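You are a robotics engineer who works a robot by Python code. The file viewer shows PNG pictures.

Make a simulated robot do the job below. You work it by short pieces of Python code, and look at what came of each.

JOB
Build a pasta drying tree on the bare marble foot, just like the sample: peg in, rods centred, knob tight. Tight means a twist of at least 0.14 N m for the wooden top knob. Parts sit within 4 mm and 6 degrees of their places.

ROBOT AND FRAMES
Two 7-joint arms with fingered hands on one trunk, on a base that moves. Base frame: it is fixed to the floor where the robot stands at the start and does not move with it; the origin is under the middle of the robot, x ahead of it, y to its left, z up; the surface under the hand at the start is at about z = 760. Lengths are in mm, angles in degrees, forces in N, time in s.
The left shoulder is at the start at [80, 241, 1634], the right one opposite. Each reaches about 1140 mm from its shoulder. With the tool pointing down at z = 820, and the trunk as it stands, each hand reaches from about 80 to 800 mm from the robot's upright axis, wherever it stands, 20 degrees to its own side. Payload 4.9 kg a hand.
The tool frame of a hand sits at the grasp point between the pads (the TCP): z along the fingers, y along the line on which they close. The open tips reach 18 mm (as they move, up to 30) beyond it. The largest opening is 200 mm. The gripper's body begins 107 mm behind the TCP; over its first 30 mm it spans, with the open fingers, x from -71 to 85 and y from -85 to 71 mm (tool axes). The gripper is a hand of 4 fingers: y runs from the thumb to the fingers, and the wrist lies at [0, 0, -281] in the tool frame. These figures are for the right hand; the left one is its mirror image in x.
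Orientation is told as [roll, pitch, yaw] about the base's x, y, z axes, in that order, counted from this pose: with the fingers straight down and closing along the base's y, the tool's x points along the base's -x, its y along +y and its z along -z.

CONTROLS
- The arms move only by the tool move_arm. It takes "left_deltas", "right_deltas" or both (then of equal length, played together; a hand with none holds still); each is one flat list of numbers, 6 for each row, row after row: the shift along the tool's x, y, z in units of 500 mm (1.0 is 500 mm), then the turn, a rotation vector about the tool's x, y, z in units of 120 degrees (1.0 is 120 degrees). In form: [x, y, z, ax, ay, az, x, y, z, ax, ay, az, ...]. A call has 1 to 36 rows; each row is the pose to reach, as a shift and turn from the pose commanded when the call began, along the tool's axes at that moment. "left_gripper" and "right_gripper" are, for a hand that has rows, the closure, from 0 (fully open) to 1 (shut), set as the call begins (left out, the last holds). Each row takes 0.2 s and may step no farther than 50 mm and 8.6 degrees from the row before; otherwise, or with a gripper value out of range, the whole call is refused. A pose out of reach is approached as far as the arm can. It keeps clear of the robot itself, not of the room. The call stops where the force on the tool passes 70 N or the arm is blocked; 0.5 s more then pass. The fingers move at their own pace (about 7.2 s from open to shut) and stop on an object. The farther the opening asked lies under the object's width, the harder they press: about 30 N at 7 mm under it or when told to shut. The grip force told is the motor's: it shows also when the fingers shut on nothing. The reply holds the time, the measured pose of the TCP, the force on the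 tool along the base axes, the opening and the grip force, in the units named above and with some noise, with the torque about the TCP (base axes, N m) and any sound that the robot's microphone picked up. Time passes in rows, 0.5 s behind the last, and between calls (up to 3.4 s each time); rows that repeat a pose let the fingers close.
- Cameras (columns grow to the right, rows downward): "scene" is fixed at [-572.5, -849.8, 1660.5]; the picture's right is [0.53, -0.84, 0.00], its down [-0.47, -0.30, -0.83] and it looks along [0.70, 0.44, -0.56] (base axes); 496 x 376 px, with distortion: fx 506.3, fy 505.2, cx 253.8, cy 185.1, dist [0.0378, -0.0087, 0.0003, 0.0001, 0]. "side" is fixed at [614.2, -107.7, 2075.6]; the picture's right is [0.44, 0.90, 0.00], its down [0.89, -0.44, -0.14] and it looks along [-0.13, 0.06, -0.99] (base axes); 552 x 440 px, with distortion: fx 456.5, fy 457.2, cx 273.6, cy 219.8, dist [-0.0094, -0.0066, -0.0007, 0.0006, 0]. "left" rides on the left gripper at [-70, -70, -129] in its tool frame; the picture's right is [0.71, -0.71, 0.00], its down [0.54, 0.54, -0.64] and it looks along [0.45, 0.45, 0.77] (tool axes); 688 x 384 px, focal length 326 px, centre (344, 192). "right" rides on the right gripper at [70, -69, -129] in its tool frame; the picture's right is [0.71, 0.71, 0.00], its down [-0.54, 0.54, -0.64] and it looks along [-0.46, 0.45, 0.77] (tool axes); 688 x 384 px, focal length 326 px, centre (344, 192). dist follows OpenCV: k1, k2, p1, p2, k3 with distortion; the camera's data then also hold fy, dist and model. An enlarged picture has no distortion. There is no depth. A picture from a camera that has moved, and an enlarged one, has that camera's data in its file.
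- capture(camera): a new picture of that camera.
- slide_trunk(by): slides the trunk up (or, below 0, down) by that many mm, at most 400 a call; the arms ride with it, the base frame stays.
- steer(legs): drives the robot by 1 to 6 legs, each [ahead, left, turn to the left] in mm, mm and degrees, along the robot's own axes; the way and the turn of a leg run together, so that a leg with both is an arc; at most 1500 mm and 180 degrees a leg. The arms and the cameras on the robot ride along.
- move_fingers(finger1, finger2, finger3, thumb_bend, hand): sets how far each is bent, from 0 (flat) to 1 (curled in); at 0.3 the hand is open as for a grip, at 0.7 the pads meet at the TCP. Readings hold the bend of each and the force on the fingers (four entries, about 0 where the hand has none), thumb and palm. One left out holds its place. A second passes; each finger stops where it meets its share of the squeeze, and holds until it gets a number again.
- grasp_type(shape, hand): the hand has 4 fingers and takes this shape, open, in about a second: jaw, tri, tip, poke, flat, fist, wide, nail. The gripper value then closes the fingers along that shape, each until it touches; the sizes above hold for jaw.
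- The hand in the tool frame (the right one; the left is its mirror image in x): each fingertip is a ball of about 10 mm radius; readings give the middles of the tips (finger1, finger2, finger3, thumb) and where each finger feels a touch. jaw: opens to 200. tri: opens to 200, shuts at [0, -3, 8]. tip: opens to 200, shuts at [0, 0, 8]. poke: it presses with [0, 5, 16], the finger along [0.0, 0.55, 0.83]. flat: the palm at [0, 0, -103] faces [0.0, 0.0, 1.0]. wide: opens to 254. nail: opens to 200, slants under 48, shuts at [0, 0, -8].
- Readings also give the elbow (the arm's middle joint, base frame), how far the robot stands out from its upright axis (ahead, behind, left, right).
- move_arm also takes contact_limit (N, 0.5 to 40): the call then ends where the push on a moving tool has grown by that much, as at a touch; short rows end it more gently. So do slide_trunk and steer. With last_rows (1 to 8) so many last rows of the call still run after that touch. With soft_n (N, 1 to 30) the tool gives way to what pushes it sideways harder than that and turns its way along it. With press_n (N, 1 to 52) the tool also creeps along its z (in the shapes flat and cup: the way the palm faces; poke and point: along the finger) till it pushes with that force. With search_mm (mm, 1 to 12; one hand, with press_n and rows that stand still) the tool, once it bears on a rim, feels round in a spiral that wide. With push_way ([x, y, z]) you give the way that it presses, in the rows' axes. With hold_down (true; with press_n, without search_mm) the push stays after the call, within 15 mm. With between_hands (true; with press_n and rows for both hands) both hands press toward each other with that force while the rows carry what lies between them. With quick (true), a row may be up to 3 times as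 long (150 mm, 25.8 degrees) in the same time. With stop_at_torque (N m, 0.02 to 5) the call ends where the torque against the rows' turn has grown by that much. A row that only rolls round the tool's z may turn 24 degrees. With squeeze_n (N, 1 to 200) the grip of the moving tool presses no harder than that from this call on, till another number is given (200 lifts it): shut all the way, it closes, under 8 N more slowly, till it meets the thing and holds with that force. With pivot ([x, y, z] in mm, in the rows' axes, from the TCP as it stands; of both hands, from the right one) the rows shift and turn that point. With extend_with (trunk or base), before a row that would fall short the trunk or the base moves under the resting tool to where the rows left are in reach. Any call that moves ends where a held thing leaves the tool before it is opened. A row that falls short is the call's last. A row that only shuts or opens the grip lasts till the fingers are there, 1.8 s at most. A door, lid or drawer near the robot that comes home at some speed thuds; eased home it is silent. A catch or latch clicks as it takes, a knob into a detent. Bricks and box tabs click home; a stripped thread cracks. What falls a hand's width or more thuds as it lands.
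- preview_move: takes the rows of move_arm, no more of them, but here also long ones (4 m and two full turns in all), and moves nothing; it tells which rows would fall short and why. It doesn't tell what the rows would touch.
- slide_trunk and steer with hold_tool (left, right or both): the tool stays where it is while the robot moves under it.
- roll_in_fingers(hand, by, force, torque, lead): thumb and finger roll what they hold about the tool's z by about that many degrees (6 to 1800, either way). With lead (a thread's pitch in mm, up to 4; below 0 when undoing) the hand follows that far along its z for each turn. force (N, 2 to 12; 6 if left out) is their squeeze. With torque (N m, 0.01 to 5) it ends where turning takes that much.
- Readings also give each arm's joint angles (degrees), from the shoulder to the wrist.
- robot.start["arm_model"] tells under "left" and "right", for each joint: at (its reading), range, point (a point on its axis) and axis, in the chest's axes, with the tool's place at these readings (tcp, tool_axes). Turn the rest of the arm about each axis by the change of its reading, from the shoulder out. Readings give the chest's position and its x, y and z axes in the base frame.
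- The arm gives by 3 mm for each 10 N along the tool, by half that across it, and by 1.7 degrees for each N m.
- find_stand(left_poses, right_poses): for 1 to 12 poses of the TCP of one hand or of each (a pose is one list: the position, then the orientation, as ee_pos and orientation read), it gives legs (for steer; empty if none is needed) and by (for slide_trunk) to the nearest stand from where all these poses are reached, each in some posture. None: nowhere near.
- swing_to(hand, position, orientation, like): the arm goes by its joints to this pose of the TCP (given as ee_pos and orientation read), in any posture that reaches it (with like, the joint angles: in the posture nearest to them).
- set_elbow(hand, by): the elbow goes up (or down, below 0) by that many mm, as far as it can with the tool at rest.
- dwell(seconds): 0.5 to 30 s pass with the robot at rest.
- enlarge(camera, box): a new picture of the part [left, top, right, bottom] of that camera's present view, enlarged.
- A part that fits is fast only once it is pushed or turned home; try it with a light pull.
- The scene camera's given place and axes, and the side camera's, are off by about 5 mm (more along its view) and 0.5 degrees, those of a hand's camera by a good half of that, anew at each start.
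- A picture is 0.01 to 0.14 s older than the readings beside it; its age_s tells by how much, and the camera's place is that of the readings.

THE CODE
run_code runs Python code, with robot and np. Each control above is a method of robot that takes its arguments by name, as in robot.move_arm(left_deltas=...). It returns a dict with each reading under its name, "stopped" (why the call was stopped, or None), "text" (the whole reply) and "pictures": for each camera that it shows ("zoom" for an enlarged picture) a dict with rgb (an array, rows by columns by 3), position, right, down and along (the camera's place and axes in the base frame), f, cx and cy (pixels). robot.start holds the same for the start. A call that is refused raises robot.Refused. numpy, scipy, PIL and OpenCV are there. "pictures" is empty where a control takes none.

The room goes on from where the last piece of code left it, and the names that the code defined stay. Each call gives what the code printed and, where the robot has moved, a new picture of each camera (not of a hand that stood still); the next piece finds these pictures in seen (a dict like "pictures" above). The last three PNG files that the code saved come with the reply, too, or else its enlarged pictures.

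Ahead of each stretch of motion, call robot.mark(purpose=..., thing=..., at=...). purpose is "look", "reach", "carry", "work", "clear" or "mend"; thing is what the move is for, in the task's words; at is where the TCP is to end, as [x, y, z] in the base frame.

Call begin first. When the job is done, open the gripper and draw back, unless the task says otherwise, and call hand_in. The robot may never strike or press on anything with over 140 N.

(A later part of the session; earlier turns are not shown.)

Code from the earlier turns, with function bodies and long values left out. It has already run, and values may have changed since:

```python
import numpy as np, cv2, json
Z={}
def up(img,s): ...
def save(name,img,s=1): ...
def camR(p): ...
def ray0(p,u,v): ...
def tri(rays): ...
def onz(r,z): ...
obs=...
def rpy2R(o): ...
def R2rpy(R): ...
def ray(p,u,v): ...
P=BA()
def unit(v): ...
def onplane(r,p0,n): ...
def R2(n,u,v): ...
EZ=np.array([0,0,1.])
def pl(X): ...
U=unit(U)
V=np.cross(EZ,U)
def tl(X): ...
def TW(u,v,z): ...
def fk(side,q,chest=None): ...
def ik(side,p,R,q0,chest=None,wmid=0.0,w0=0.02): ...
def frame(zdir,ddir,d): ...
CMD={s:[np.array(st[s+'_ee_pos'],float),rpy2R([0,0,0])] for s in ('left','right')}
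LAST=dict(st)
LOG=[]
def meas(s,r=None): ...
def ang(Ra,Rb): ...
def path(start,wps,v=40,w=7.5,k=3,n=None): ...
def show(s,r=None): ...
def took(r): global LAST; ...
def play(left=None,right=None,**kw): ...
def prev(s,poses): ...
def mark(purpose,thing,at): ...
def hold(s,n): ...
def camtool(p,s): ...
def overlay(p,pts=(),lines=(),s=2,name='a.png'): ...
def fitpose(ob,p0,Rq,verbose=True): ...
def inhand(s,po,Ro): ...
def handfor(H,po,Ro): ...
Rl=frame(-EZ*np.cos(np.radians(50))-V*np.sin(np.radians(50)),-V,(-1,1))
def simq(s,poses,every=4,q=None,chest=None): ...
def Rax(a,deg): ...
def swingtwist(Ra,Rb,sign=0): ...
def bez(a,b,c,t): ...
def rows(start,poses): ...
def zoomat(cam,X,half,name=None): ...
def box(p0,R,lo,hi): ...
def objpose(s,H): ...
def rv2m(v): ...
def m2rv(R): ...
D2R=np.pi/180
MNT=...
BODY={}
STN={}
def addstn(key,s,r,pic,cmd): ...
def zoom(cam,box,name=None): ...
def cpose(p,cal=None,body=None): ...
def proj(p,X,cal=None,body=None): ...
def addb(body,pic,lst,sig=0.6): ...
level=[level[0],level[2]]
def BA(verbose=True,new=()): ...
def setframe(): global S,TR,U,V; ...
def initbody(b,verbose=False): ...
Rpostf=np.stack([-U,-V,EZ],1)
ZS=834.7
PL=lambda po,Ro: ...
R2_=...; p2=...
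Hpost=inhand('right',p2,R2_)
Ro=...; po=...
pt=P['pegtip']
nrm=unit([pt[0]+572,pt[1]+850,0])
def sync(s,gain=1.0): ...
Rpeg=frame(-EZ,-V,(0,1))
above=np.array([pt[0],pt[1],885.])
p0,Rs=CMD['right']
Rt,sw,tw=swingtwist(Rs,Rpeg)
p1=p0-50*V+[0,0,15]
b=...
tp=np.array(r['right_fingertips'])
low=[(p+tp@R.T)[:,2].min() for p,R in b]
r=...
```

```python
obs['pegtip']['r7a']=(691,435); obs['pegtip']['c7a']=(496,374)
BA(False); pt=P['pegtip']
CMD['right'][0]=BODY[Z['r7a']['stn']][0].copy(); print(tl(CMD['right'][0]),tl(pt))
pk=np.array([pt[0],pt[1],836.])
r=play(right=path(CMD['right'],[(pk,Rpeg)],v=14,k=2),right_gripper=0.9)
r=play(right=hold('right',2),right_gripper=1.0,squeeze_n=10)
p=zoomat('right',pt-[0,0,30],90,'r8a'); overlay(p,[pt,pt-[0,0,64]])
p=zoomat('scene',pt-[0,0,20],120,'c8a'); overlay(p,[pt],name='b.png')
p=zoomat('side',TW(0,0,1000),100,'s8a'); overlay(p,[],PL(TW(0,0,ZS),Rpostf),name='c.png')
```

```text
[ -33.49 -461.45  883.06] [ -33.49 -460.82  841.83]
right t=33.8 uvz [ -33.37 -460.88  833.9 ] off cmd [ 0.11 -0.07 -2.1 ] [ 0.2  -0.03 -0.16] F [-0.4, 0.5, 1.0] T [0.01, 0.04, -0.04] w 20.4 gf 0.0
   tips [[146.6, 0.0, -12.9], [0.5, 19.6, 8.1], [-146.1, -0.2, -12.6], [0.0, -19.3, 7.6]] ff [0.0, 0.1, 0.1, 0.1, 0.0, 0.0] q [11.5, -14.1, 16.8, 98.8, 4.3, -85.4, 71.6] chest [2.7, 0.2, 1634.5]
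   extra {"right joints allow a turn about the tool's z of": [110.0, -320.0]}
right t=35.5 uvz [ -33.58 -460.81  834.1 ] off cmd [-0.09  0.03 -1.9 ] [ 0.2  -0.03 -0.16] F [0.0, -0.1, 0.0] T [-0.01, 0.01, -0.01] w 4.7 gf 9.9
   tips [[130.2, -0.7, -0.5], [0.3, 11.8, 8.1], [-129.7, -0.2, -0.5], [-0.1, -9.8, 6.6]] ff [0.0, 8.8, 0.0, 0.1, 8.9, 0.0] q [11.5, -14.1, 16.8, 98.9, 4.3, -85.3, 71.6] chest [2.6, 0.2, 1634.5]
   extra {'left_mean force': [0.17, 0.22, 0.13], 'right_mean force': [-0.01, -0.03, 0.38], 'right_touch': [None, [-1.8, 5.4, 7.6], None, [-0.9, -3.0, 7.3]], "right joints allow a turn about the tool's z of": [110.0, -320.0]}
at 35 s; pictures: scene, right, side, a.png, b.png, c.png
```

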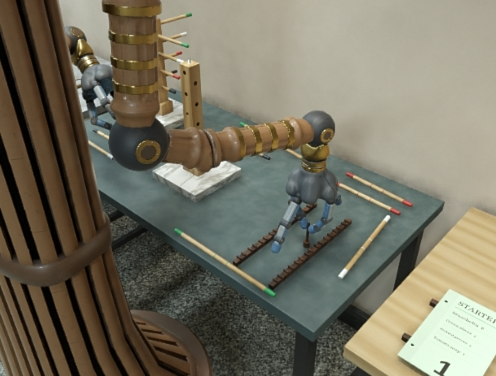

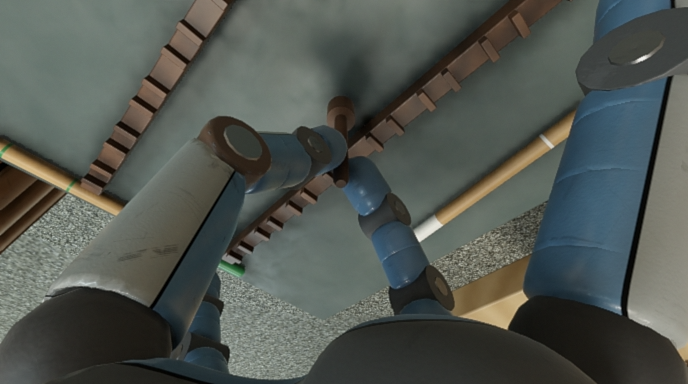

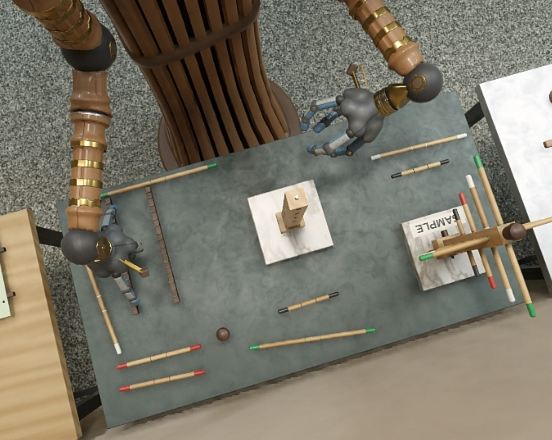

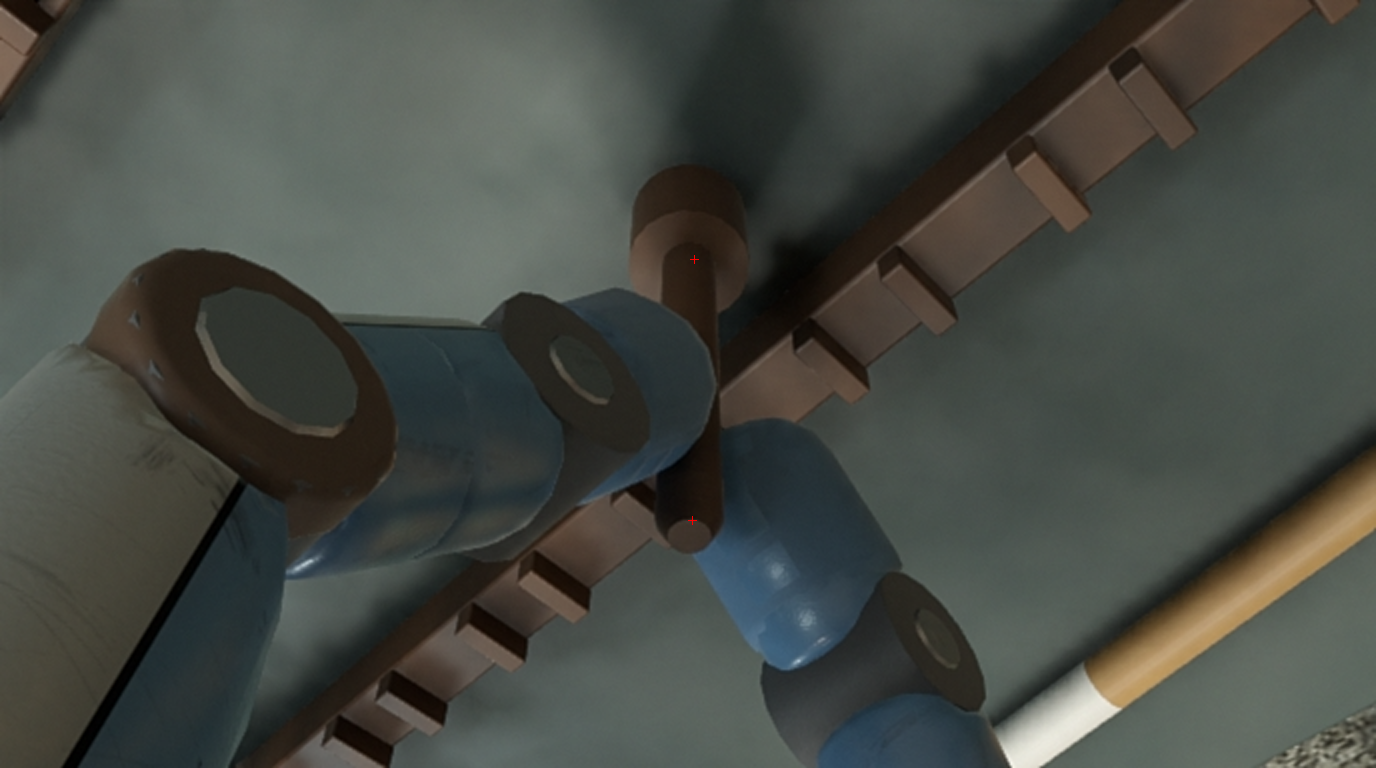

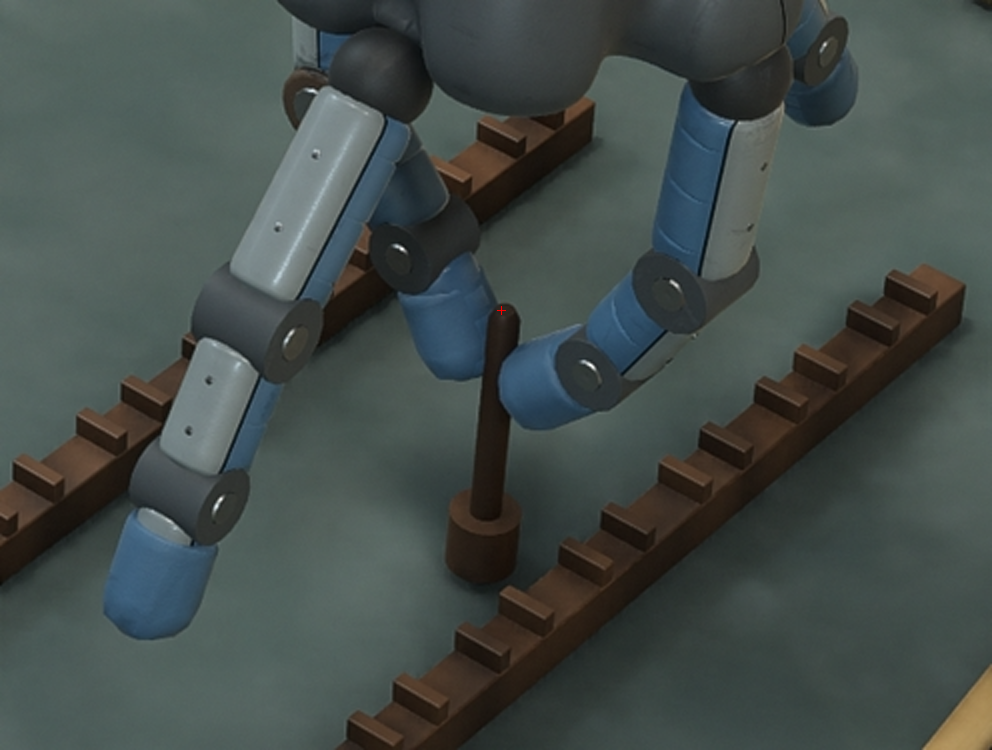

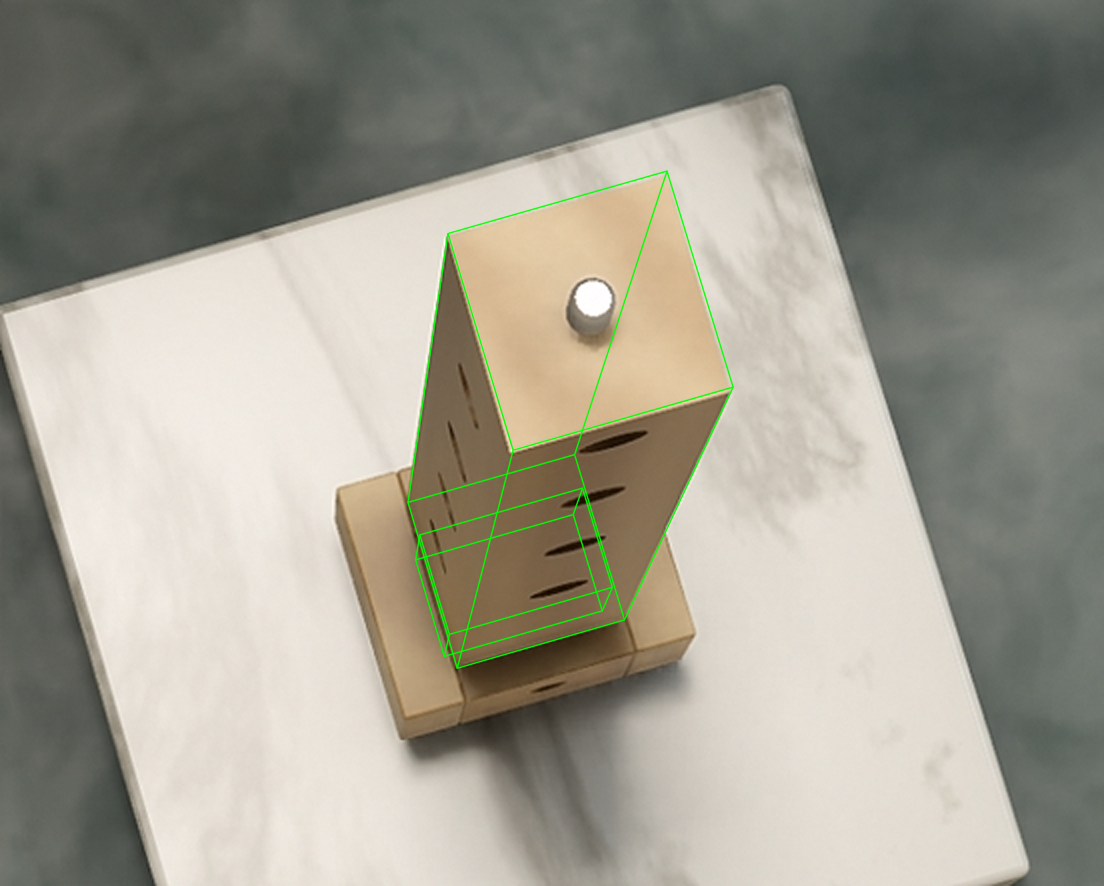

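```python
sync('right'); sync('left')
Hpeg_r=inhand('right',pt-[0,0,64],np.eye(3))   # peg frame: origin at the head's face, z toward the tip
def tilt(d,deg): return -EZ*np.cos(deg*D2R)+unit(d)*np.sin(deg*D2R)
Rgive=Rax(U,62)@Rpeg; print(Rgive[:,2]@TR)
Hface=TW(-170,-50,935); Rpg=Rgive@Hpeg_r[1]
pgive,_=handfor(Hpeg_r,Hface,Rpg)
dl=unit([-1,1,0])
def takepose(face,ax,lam=22):
    n=unit(np.cross(ax,tilt(-V,50))); perp=np.cross(n,ax)
    z=perp*np.cos(lam*D2R)+ax*np.sin(lam*D2R); R=frame(z,ax,(-1,1))
    return face-11*ax-R@(18*dl+[0,0,7.5]),R
pk,Rk=takepose(Hface,Rpg[:,2]); print(tl(pgive),tl(pk),ang(Rk,Rl))
p1=CMD['right'][0]+[0,0,45]
b=path(CMD['right'],[(p1,Rpeg,18)]+[(bez(p1,TW(-110,-380,985),pgive,t),Rax(U,62*t)@Rpeg) for t in np.linspace(0,1,11)[1:]],k=4,w=6,v=28)
l=path(CMD['left'],[(pk-38*Rk[:,2],Rk)],v=9,k=4,n=len(b))
simq('right',b,8)
t=robot.preview_move(right_deltas=rows(CMD['right'],b),left_deltas=rows(CMD['left'],l))['text']; print(len(b),t)
if t.startswith('every'):
    mark('carry','peg',pgive)
    r=play(right=b,left=l,left_gripper=0.74)
    po,Ro=objpose('right',Hpeg_r); pp=[po,po+Ro@[0,0,64],po+Ro@[0,0,-18]]
    p=zoomat('left',po,80,'l9a'); overlay(p,pp)
    p=zoomat('right',po,80,'r9a'); overlay(p,pp,name='b.png')
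    p=zoomat('side',po,100,'s9a'); overlay(p,pp,name='c.png')
```

```text
[-0.    0.88 -0.47]
[-170.09  -99.67  961.43] [-170.    -22.97  920.87] 0.0427191092728698
0 [ 11. -14.  17.  98.   4. -85.  71.] 0.0 elbow [-420. -329. 1191.] wrist [ -34. -461. 1117.]
8 [  16.  -20.   18.  114.   27. -103.   71.] 0.0 elbow [-467. -319. 1200.] wrist [ -85. -482. 1197.]
16 [ 17. -30.   7. 113.  55. -97.  75.] 0.0 elbow [-543. -299. 1228.] wrist [-152. -400. 1134.]
21 [ 16. -32.   1. 108.  62. -90.  74.] 0.0 elbow [-557. -298. 1235.] wrist [-170. -348. 1093.]
22 every row is in reach
left fingertips at the last pose, as now bent (base frame): [[279.0, 33.0, 960.0], [335.0, 25.0, 960.0], [341.0, 60.0, 917.0], [285.0, 69.0, 917.0]]
right fingertips at the last pose, as now bent (base frame): [[422.0, -75.0, 963.0], [295.0, -51.0, 948.0], [167.0, -31.0, 963.0], [296.0, -41.0, 968.0]]
left t=40.3 uvz [-170.22    7.31  942.5 ] off cmd [-0.02  1.2  -2.79] [ 0.05 -0.08 -0.2 ] F [-0.5, 0.3, -0.4] T [0.02, 0.03, 0.02] w 52.7 gf 0.0
   tips [[-36.9, 0.3, 8.6], [0.1, 36.6, 8.3], [35.3, -0.3, 7.1], [-1.0, -35.6, 8.4]] ff [0.0, 0.0, 0.1, 0.0, 0.0, 0.0] q [-21.2, -24.7, 15.2, 107.3, 56.2, -88.2, -52.2] chest [0.5, 0.7, 1634.7]
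   extra {'right_touch': [None, [-0.9, 5.3, 7.3], None, [-1.1, -3.3, 7.0]], "left joints allow a turn about the tool's z of": [130.0, -210.0], "right joints allow a turn about the tool's z of": [10.0, -250.0]}
right t=40.3 uvz [-170.01  -97.83  962.6 ] off cmd [0.39 1.8  1.17] [0.02 0.1  0.04] F [-0.1, 0.4, -0.4] T [0.03, 0.03, -0.01] w 4.7 gf 10.8
   tips [[115.2, 0.2, 6.0], [0.3, 11.8, 8.1], [-114.5, 0.0, 6.5], [-0.1, -9.8, 6.6]] ff [0.0, 9.0, 0.0, 0.0, 9.1, 0.1] q [8.5, -33.2, 3.7, 108.7, 64.3, -85.6, 76.0] chest [0.5, 0.7, 1634.7]
   extra {'right_touch': [None, [-0.9, 5.3, 7.3], None, [-1.1, -3.3, 7.0]], "left joints allow a turn about the tool's z of": [130.0, -210.0], "right joints allow a turn about the tool's z of": [10.0, -250.0]}
at 40 s; pictures: scene, right, left, side, a.png, b.png, c.png
```

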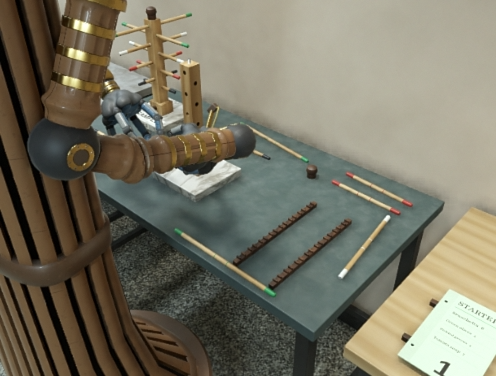

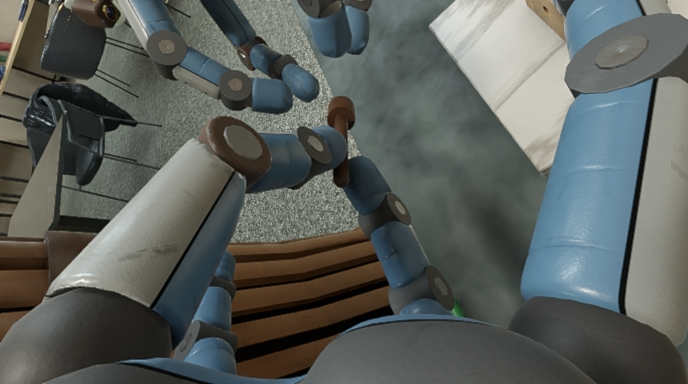

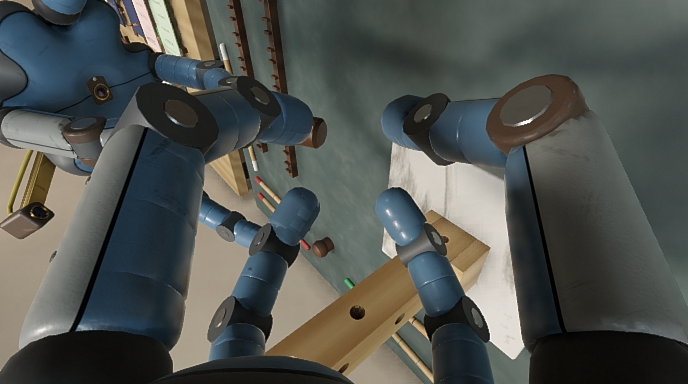

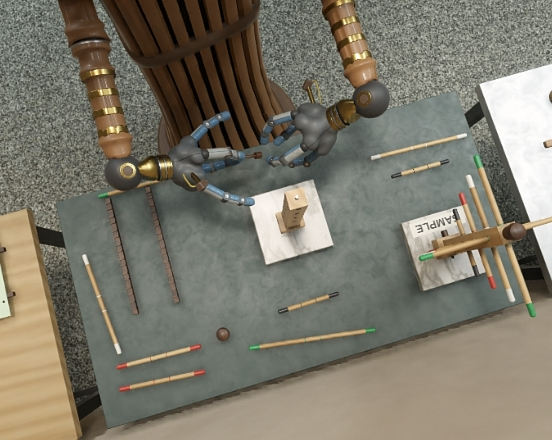

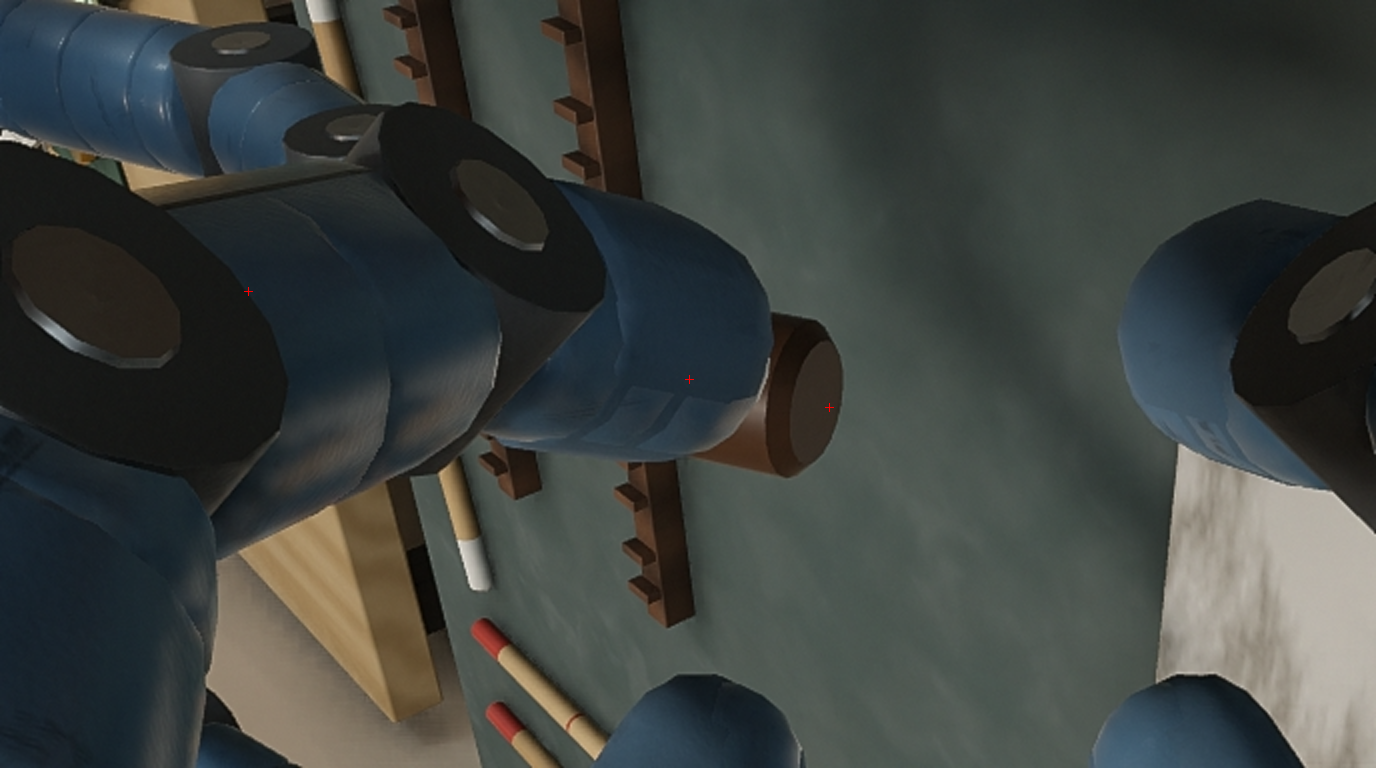

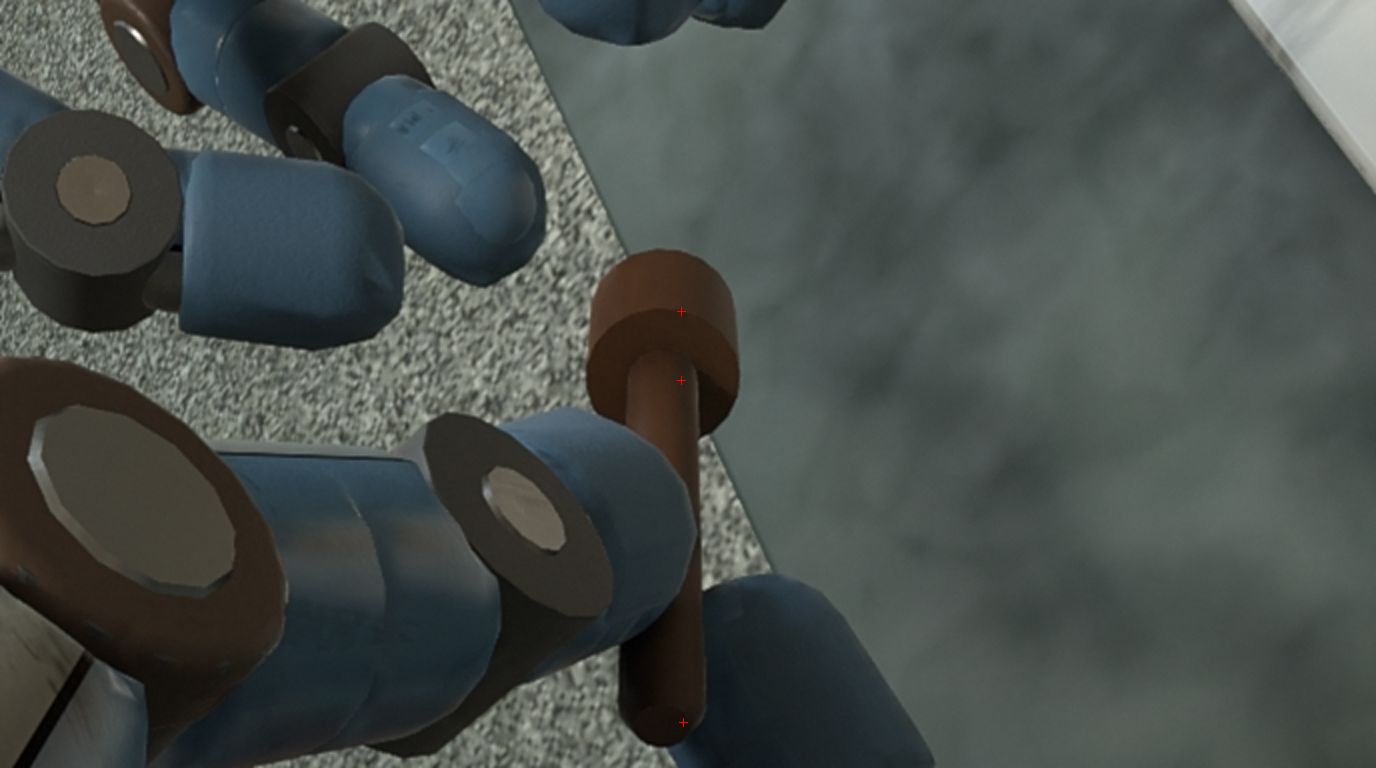

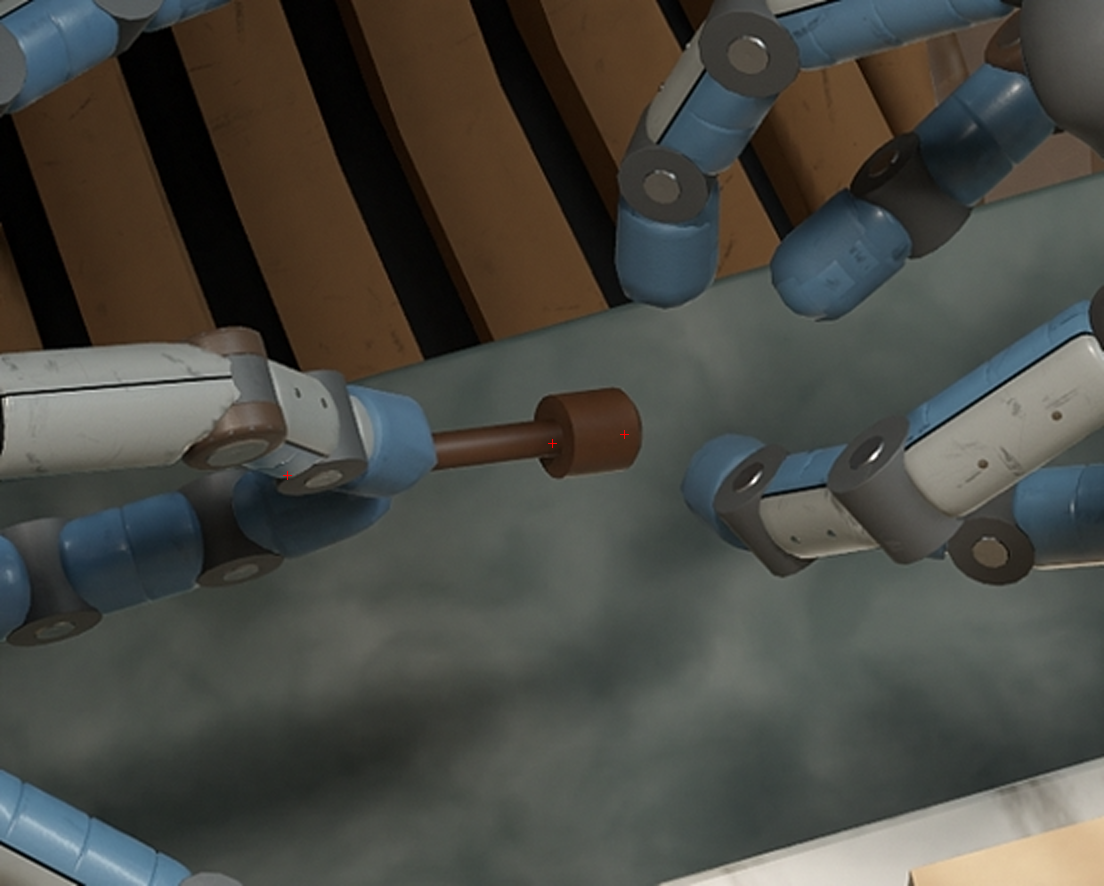

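```python
BODY['peg9']=list(objpose('right',Hpeg_r))
addb('peg9','r9a',[((0,0,0),(663,381)),((0,0,64),(662,724))],1.2)
addb('peg9','l9a',[((0,0,-18),(816,402))],1.2)
addb('peg9','s9a',[((0,0,0),(553,436)),((0,0,-18),(629,427))],1.0)
addb('L'+str(len(LOG)),'s9a',[((-36.3,0,8.5),(666,258))],2.0)
initbody('peg9',True); BA(False)
for s,k in (('left','l9a'),('right','r9a')):
    b_=Z[k]['stn']; print(s,BODY[b_][0]-STN[b_]['p']); CMD[s][0]=BODY[b_][0].copy()
po,Ro=BODY['peg9']; print(tl(po),Ro[:,2]@TR)
pk,Rk=takepose(po,Ro[:,2]); print(tl(pk),ang(Rk,Rl))
l=path(CMD['left'],[(pk,Rk)],v=9,k=2); prev('left',l)
mark('reach','peg',pk)
r=play(left=l,left_gripper=0.79)
pp=[po,po+Ro@[0,0,64],po+Ro@[0,0,-18]]
p=zoomat('left',po,80,'l10a'); overlay(p,pp)
p=zoomat('right',po,80,'r10a'); overlay(p,pp,name='b.png')
p=zoomat('side',po,100,'s10a'); overlay(p,pp,name='c.png')
```

```text
res [-0.1 -0.6  0.1  0.1  0.9  0.9 -0.5 -0.7 -2.5 -0.8]
left [0.18 0.11 0.52]
right [ 0.03 -0.37 -0.27]
[-171.19  -49.13  936.47] [ 0.   -0.88  0.47]
[-171.23  -22.05  922.44] 0.23237491927394374
every row is in reach
left fingertips at the last pose, as now bent (base frame): [[276.0, 7.0, 937.0], [327.0, -2.0, 937.0], [332.0, 31.0, 898.0], [282.0, 39.0, 899.0]]
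left t=42.3 uvz [-172.12  -22.73  923.4 ] off cmd [-0.99 -0.52  0.96] [-0.17 -0.12 -0.26] F [-0.3, 0.1, 0.7] T [-0.02, 0.0, 0.0] w 42.4 gf 0.1
   tips [[-31.2, 0.6, 7.7], [-0.6, 30.2, 8.4], [30.1, 0.3, 7.4], [0.0, -31.5, 8.4]] ff [0.1, 0.0, 0.0, 0.0, 0.1, 0.0] q [-21.6, -24.5, 11.6, 104.9, 55.2, -83.7, -51.8] chest [0.3, 0.5, 1634.7]
   extra {'right_touch': [None, [-1.0, 5.4, 8.2], None, [-1.4, -3.2, 7.5]], "left joints allow a turn about the tool's z of": [130.0, -200.0]}
at 42 s; pictures: scene, left, side, a.png, b.png, c.png
```

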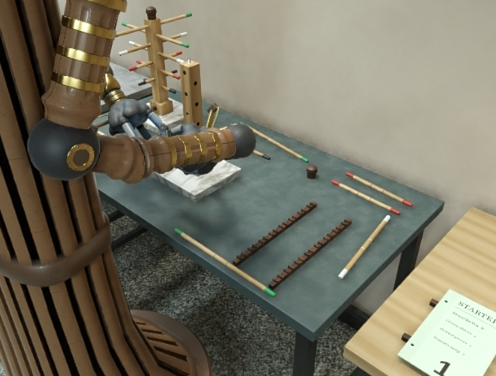

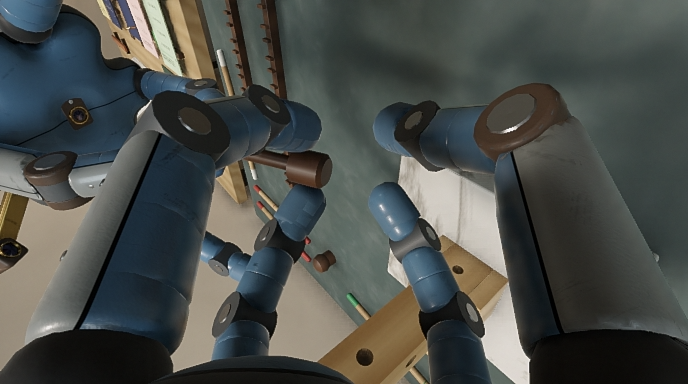

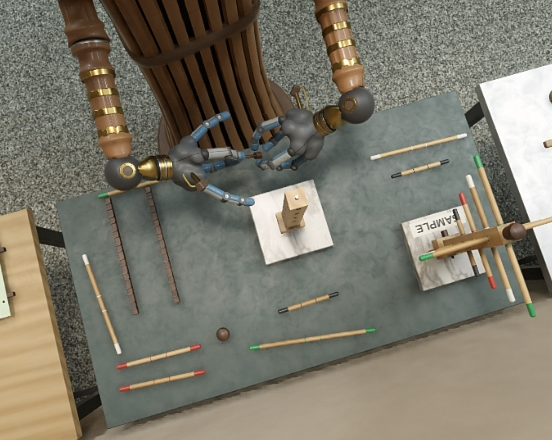

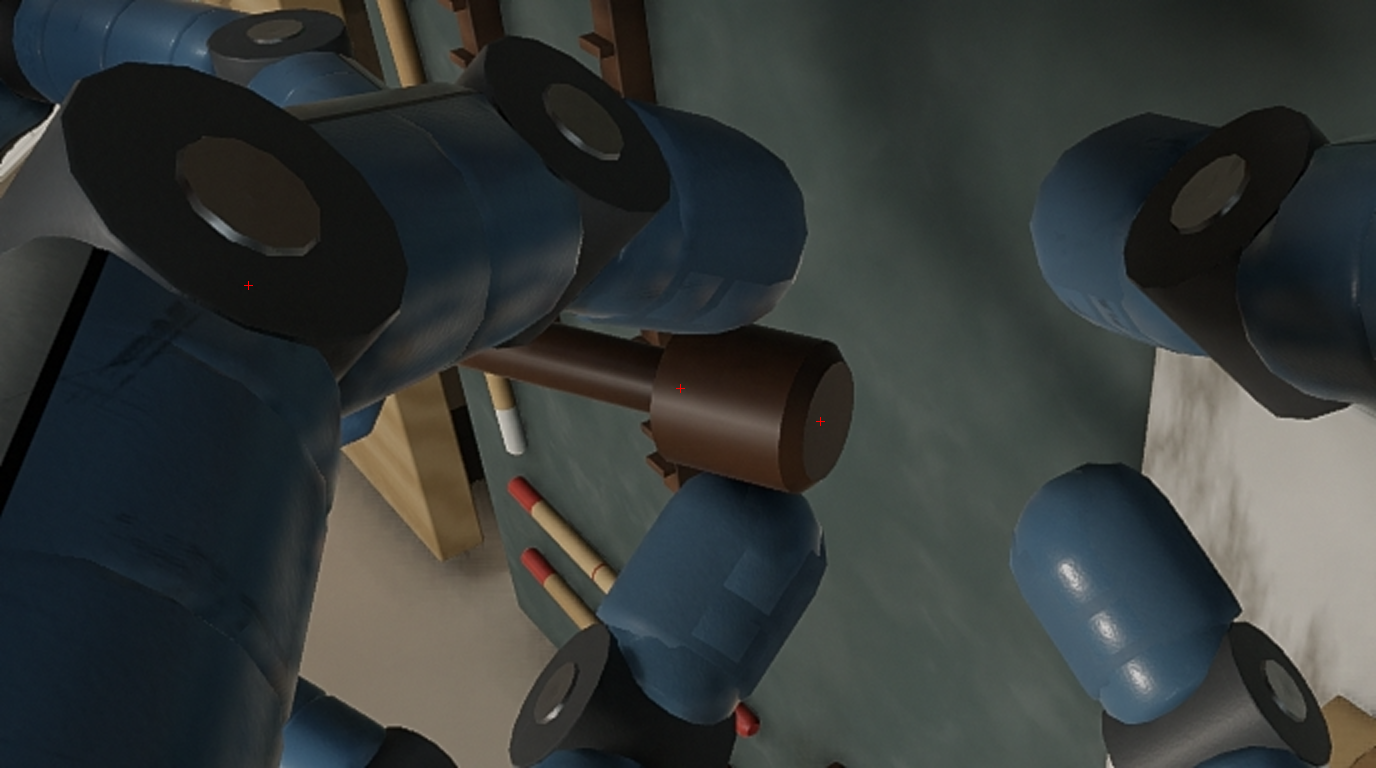

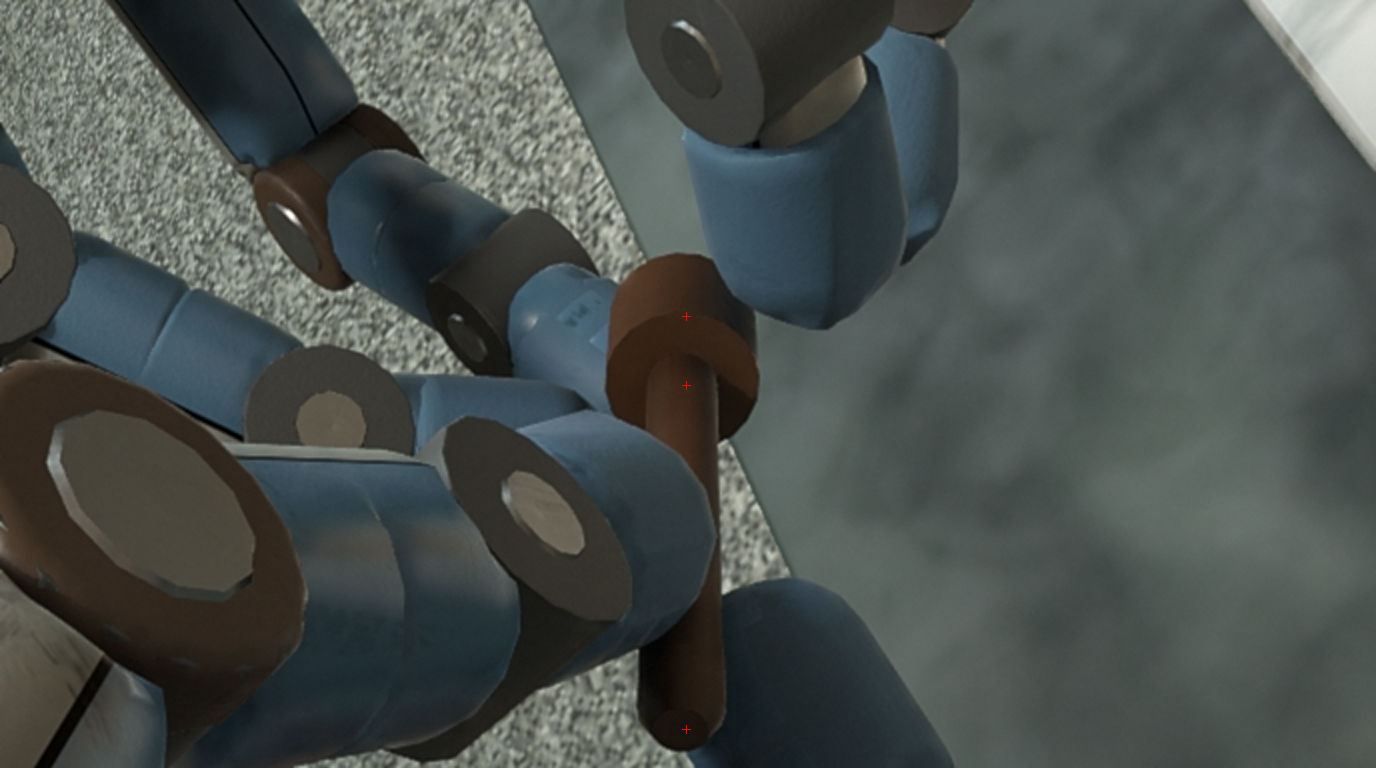

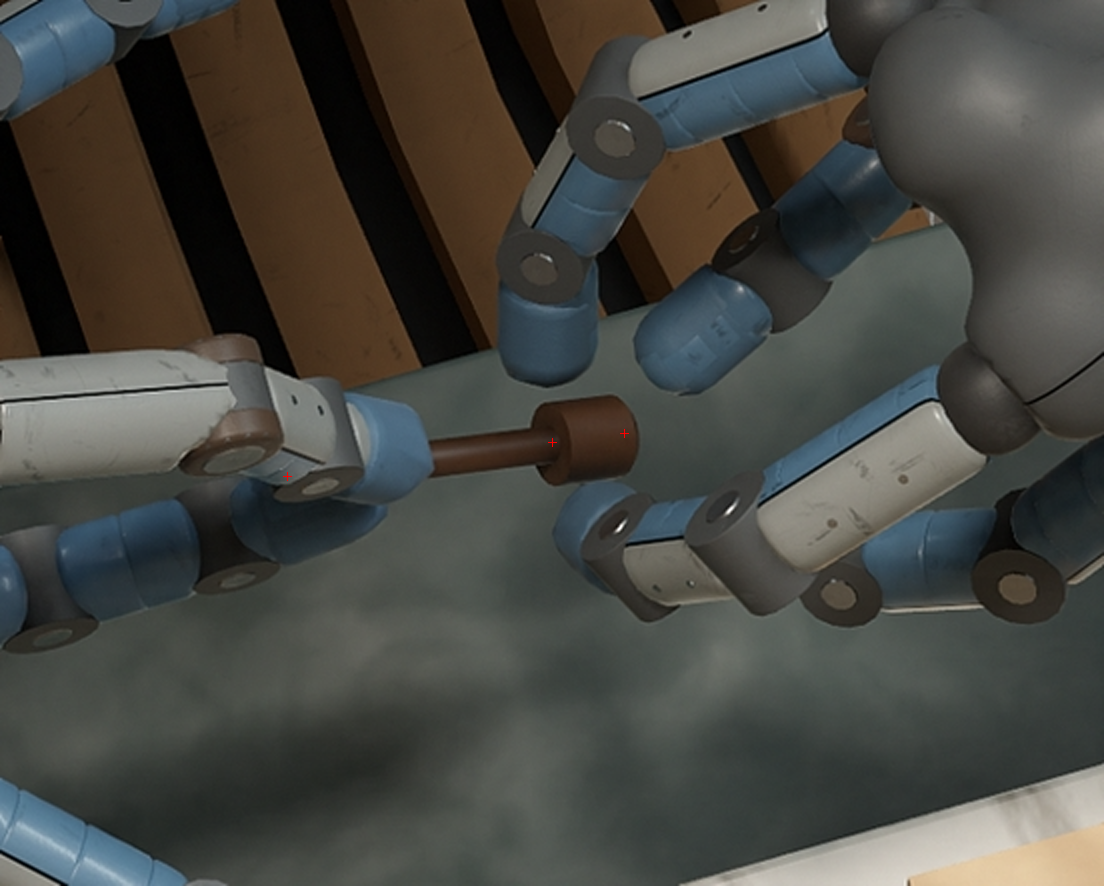

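```python
tg=(CMD['left'][0]+2*Ro[:,2]+0.5*U,CMD['left'][1])
r=play(left=[tg]*6,left_gripper=0.92,squeeze_n=7)
print(r['right_ft_force'],r['right_fingertips'])
p=zoomat('left',po,80,'l11a'); overlay(p,pp)
p=zoomat('right',po,80,'r11a'); overlay(p,pp,name='b.png')
p=zoomat('side',po,100,'s11a'); overlay(p,pp,name='c.png')
```

```text
left t=43.5 uvz [-171.09  -24.58  924.4 ] off cmd [-0.48 -0.69  1.03] [-0.17 -0.12 -0.26] F [-0.2, -1.4, 0.9] T [-0.02, 0.01, -0.01] w 29.1 gf 6.9
   tips [[-19.8, -1.9, 6.4], [1.9, 20.6, 5.5], [13.9, 0.7, 3.3], [0.3, -18.4, 3.9]] ff [4.0, 4.0, 0.1, 0.0, 0.0, 0.0] q [-21.6, -24.4, 11.5, 105.0, 55.2, -83.7, -51.6] chest [0.4, 0.5, 1634.7]
   extra {'left_mean force': [-0.4, -1.33, 0.85], 'left_touch': [[-14.7, 3.4, 7.6], [-1.8, 14.6, 7.5], None, None], 'right_mean force': [0.28, 0.75, -1.11], 'right_touch': [None, [-0.4, 4.4, 7.9], None, [-0.6, -4.4, 6.8]], "left joints allow a turn about the tool's z of": [130.0, -200.0]}
[0.7, 1.9, -1.5] [[115.2, 0.2, 6.0], [0.3, 11.8, 8.1], [-114.5, 0.0, 6.5], [0.5, -10.6, 7.7]]
at 46 s; pictures: scene, left, side, a.png, b.png, c.png
```

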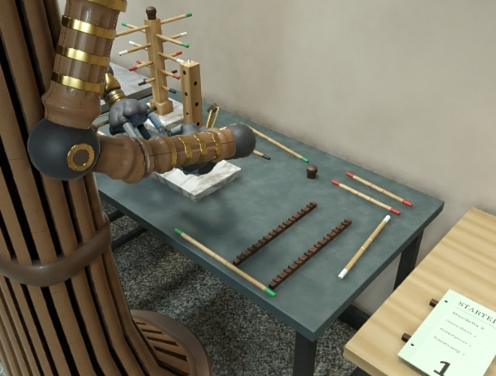

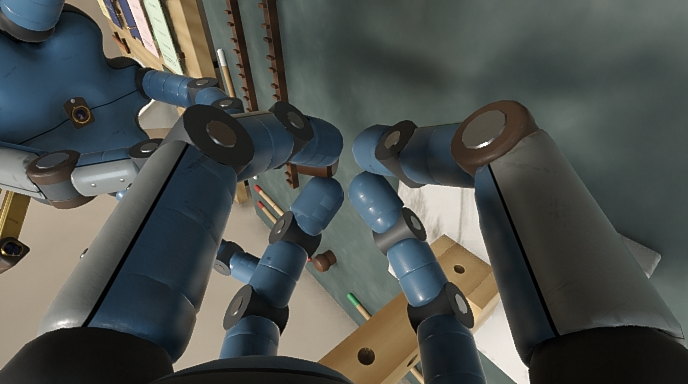

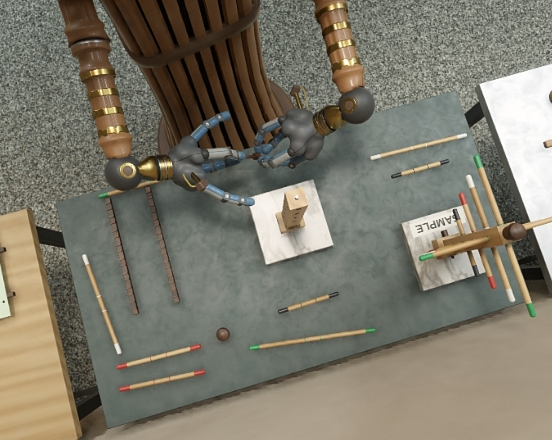

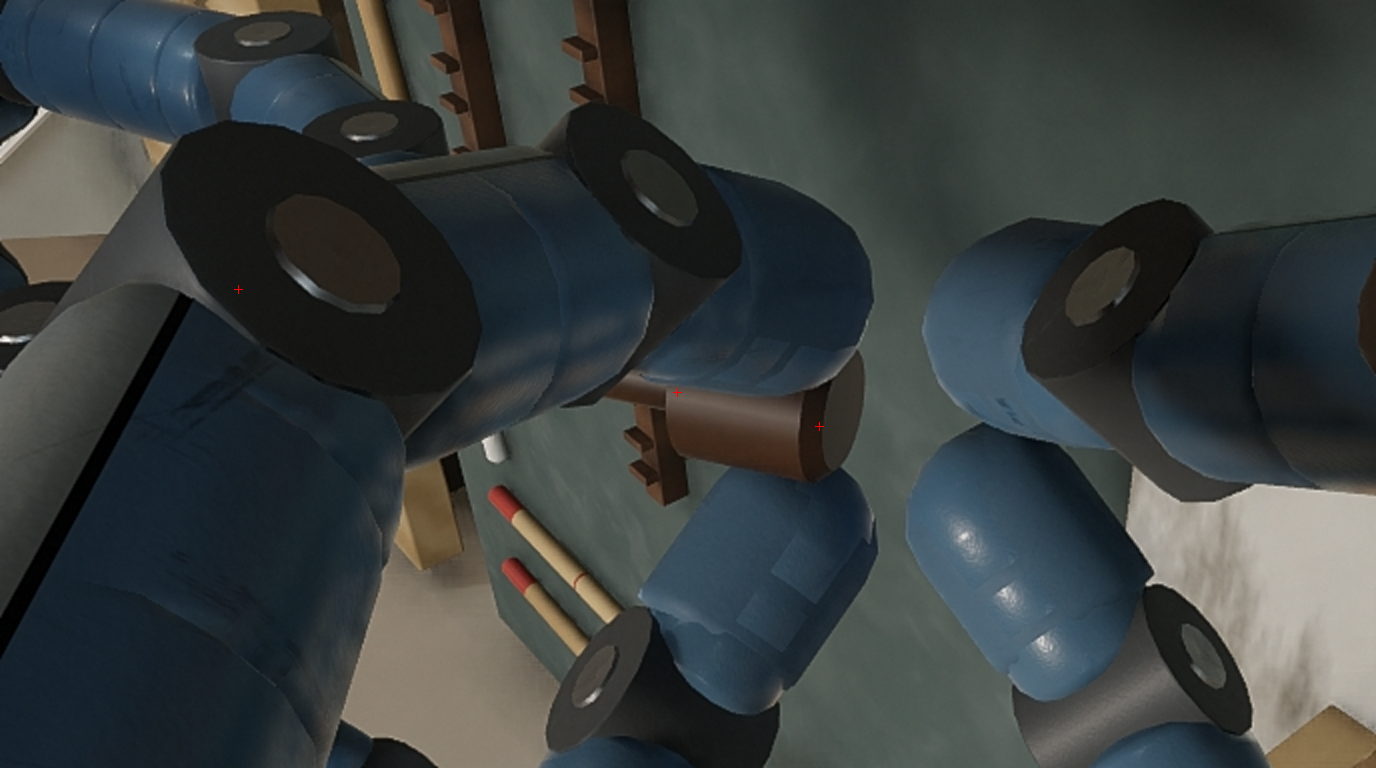

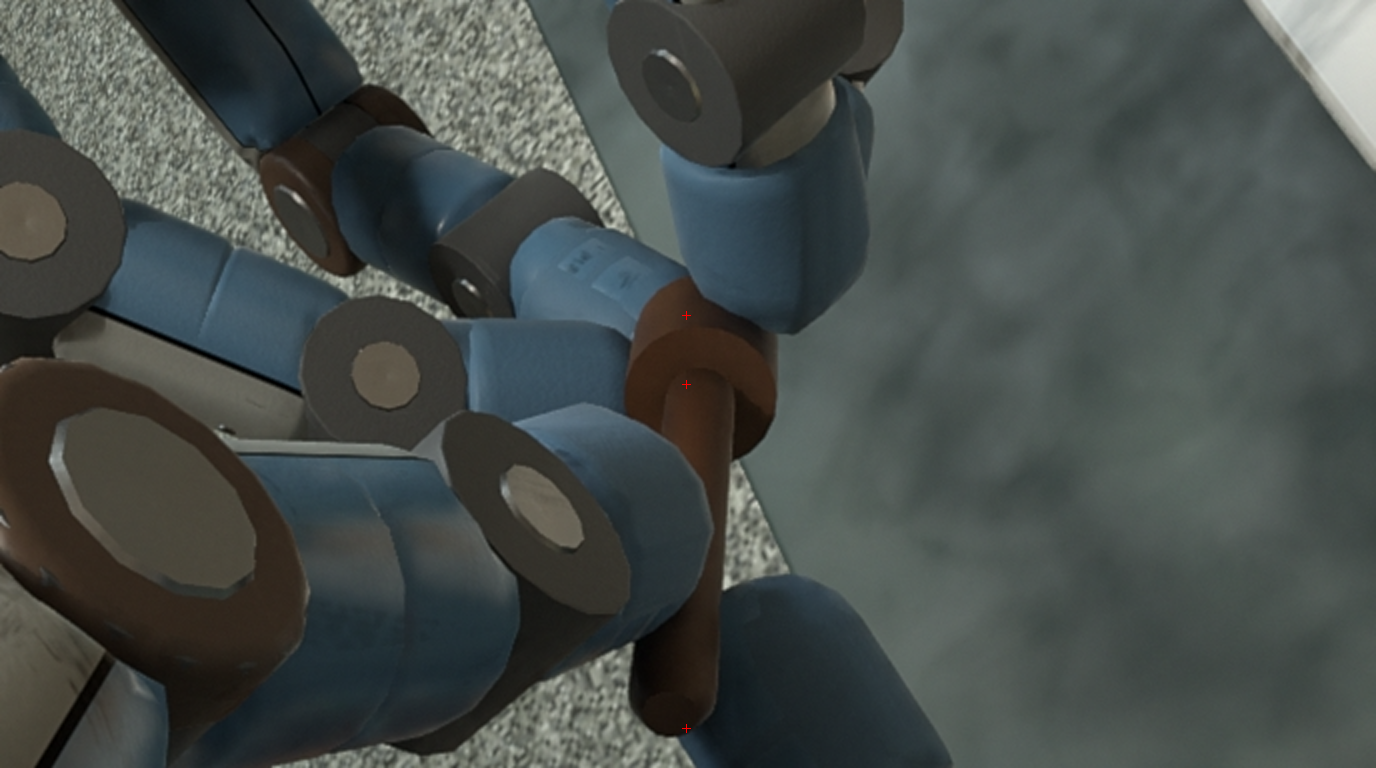

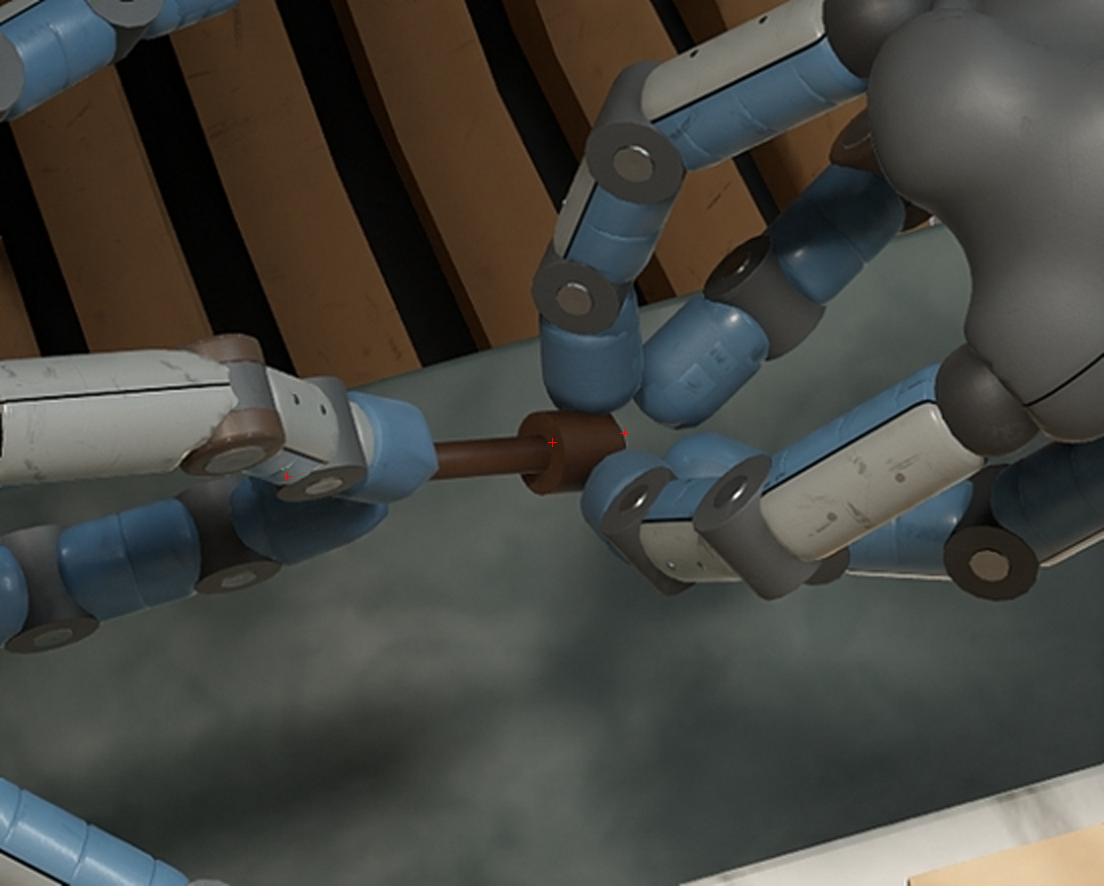

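```python
for k in ('r10a','r11a'): Z[k]['stn']=Z['r9a']['stn']
po2,Ro2=fitpose([('r11a',(0,0,0),(701,399)),('r11a',(0,0,64),(671,713)),('s11a',(0,0,0),(541,454)),('l11a',(0,0,-18),(842,410))],po,Ro)
print(tl(po2),Ro2[:,2]@TR)
pb,Rb=BODY[Z['l11a']['stn']]
axl=Ro2[:,2]; lat=unit(np.cross(Rb[:,2],axl)); dn=np.cross(axl,lat)
for t in LAST['left_touch'][:2]+LAST['left_fingertips']: w=pb+Rb@t-po2; print(np.round([w@axl,w@lat,w@dn],1))
for nm,a_,b_,c_ in [('f1',(767,288),(591,366),None),('f2',(778,548),(632,502),(777,243))]:
    X,e=tri([R2('l11a',*a_),R2('s11a',*b_)]+([R2('r11a',*c_)] if c_ else [])); w=X-po2; print(nm,np.round([w@axl,w@lat,w@dn],1),np.round(e,1),Rb.T@(X-pb))
p=zoomat('left',po,30,'l11b'); overlay(p)
p=zoomat('right',po,30,'r11b'); overlay(p,name='b.png')
```

```text
res [ 2.2 -0.7 -0.2  0.2  3.4 -2.  -1.7 -1.3]
[-170.87  -50.4   933.31] [-0.   -0.85  0.53]
[-12.6   8.   -3.7]
[-13.8  -9.1  -3.4]
[-13.1  15.3  -4.8]
[-12.9 -15.9  -5.8]
[-35.  -10.3  -0.9]
[-38.5  12.8   0.9]
f1 [-12.9  16.9  -5.2] [0.8 0.8] [-21.18  -2.71   6.1 ]
f2 [-12.3 -16.2  -6. ] [1.3 0.8 1.6] [ 1.61 21.23  5.43]
at 48 s; pictures: a.png, b.png
```

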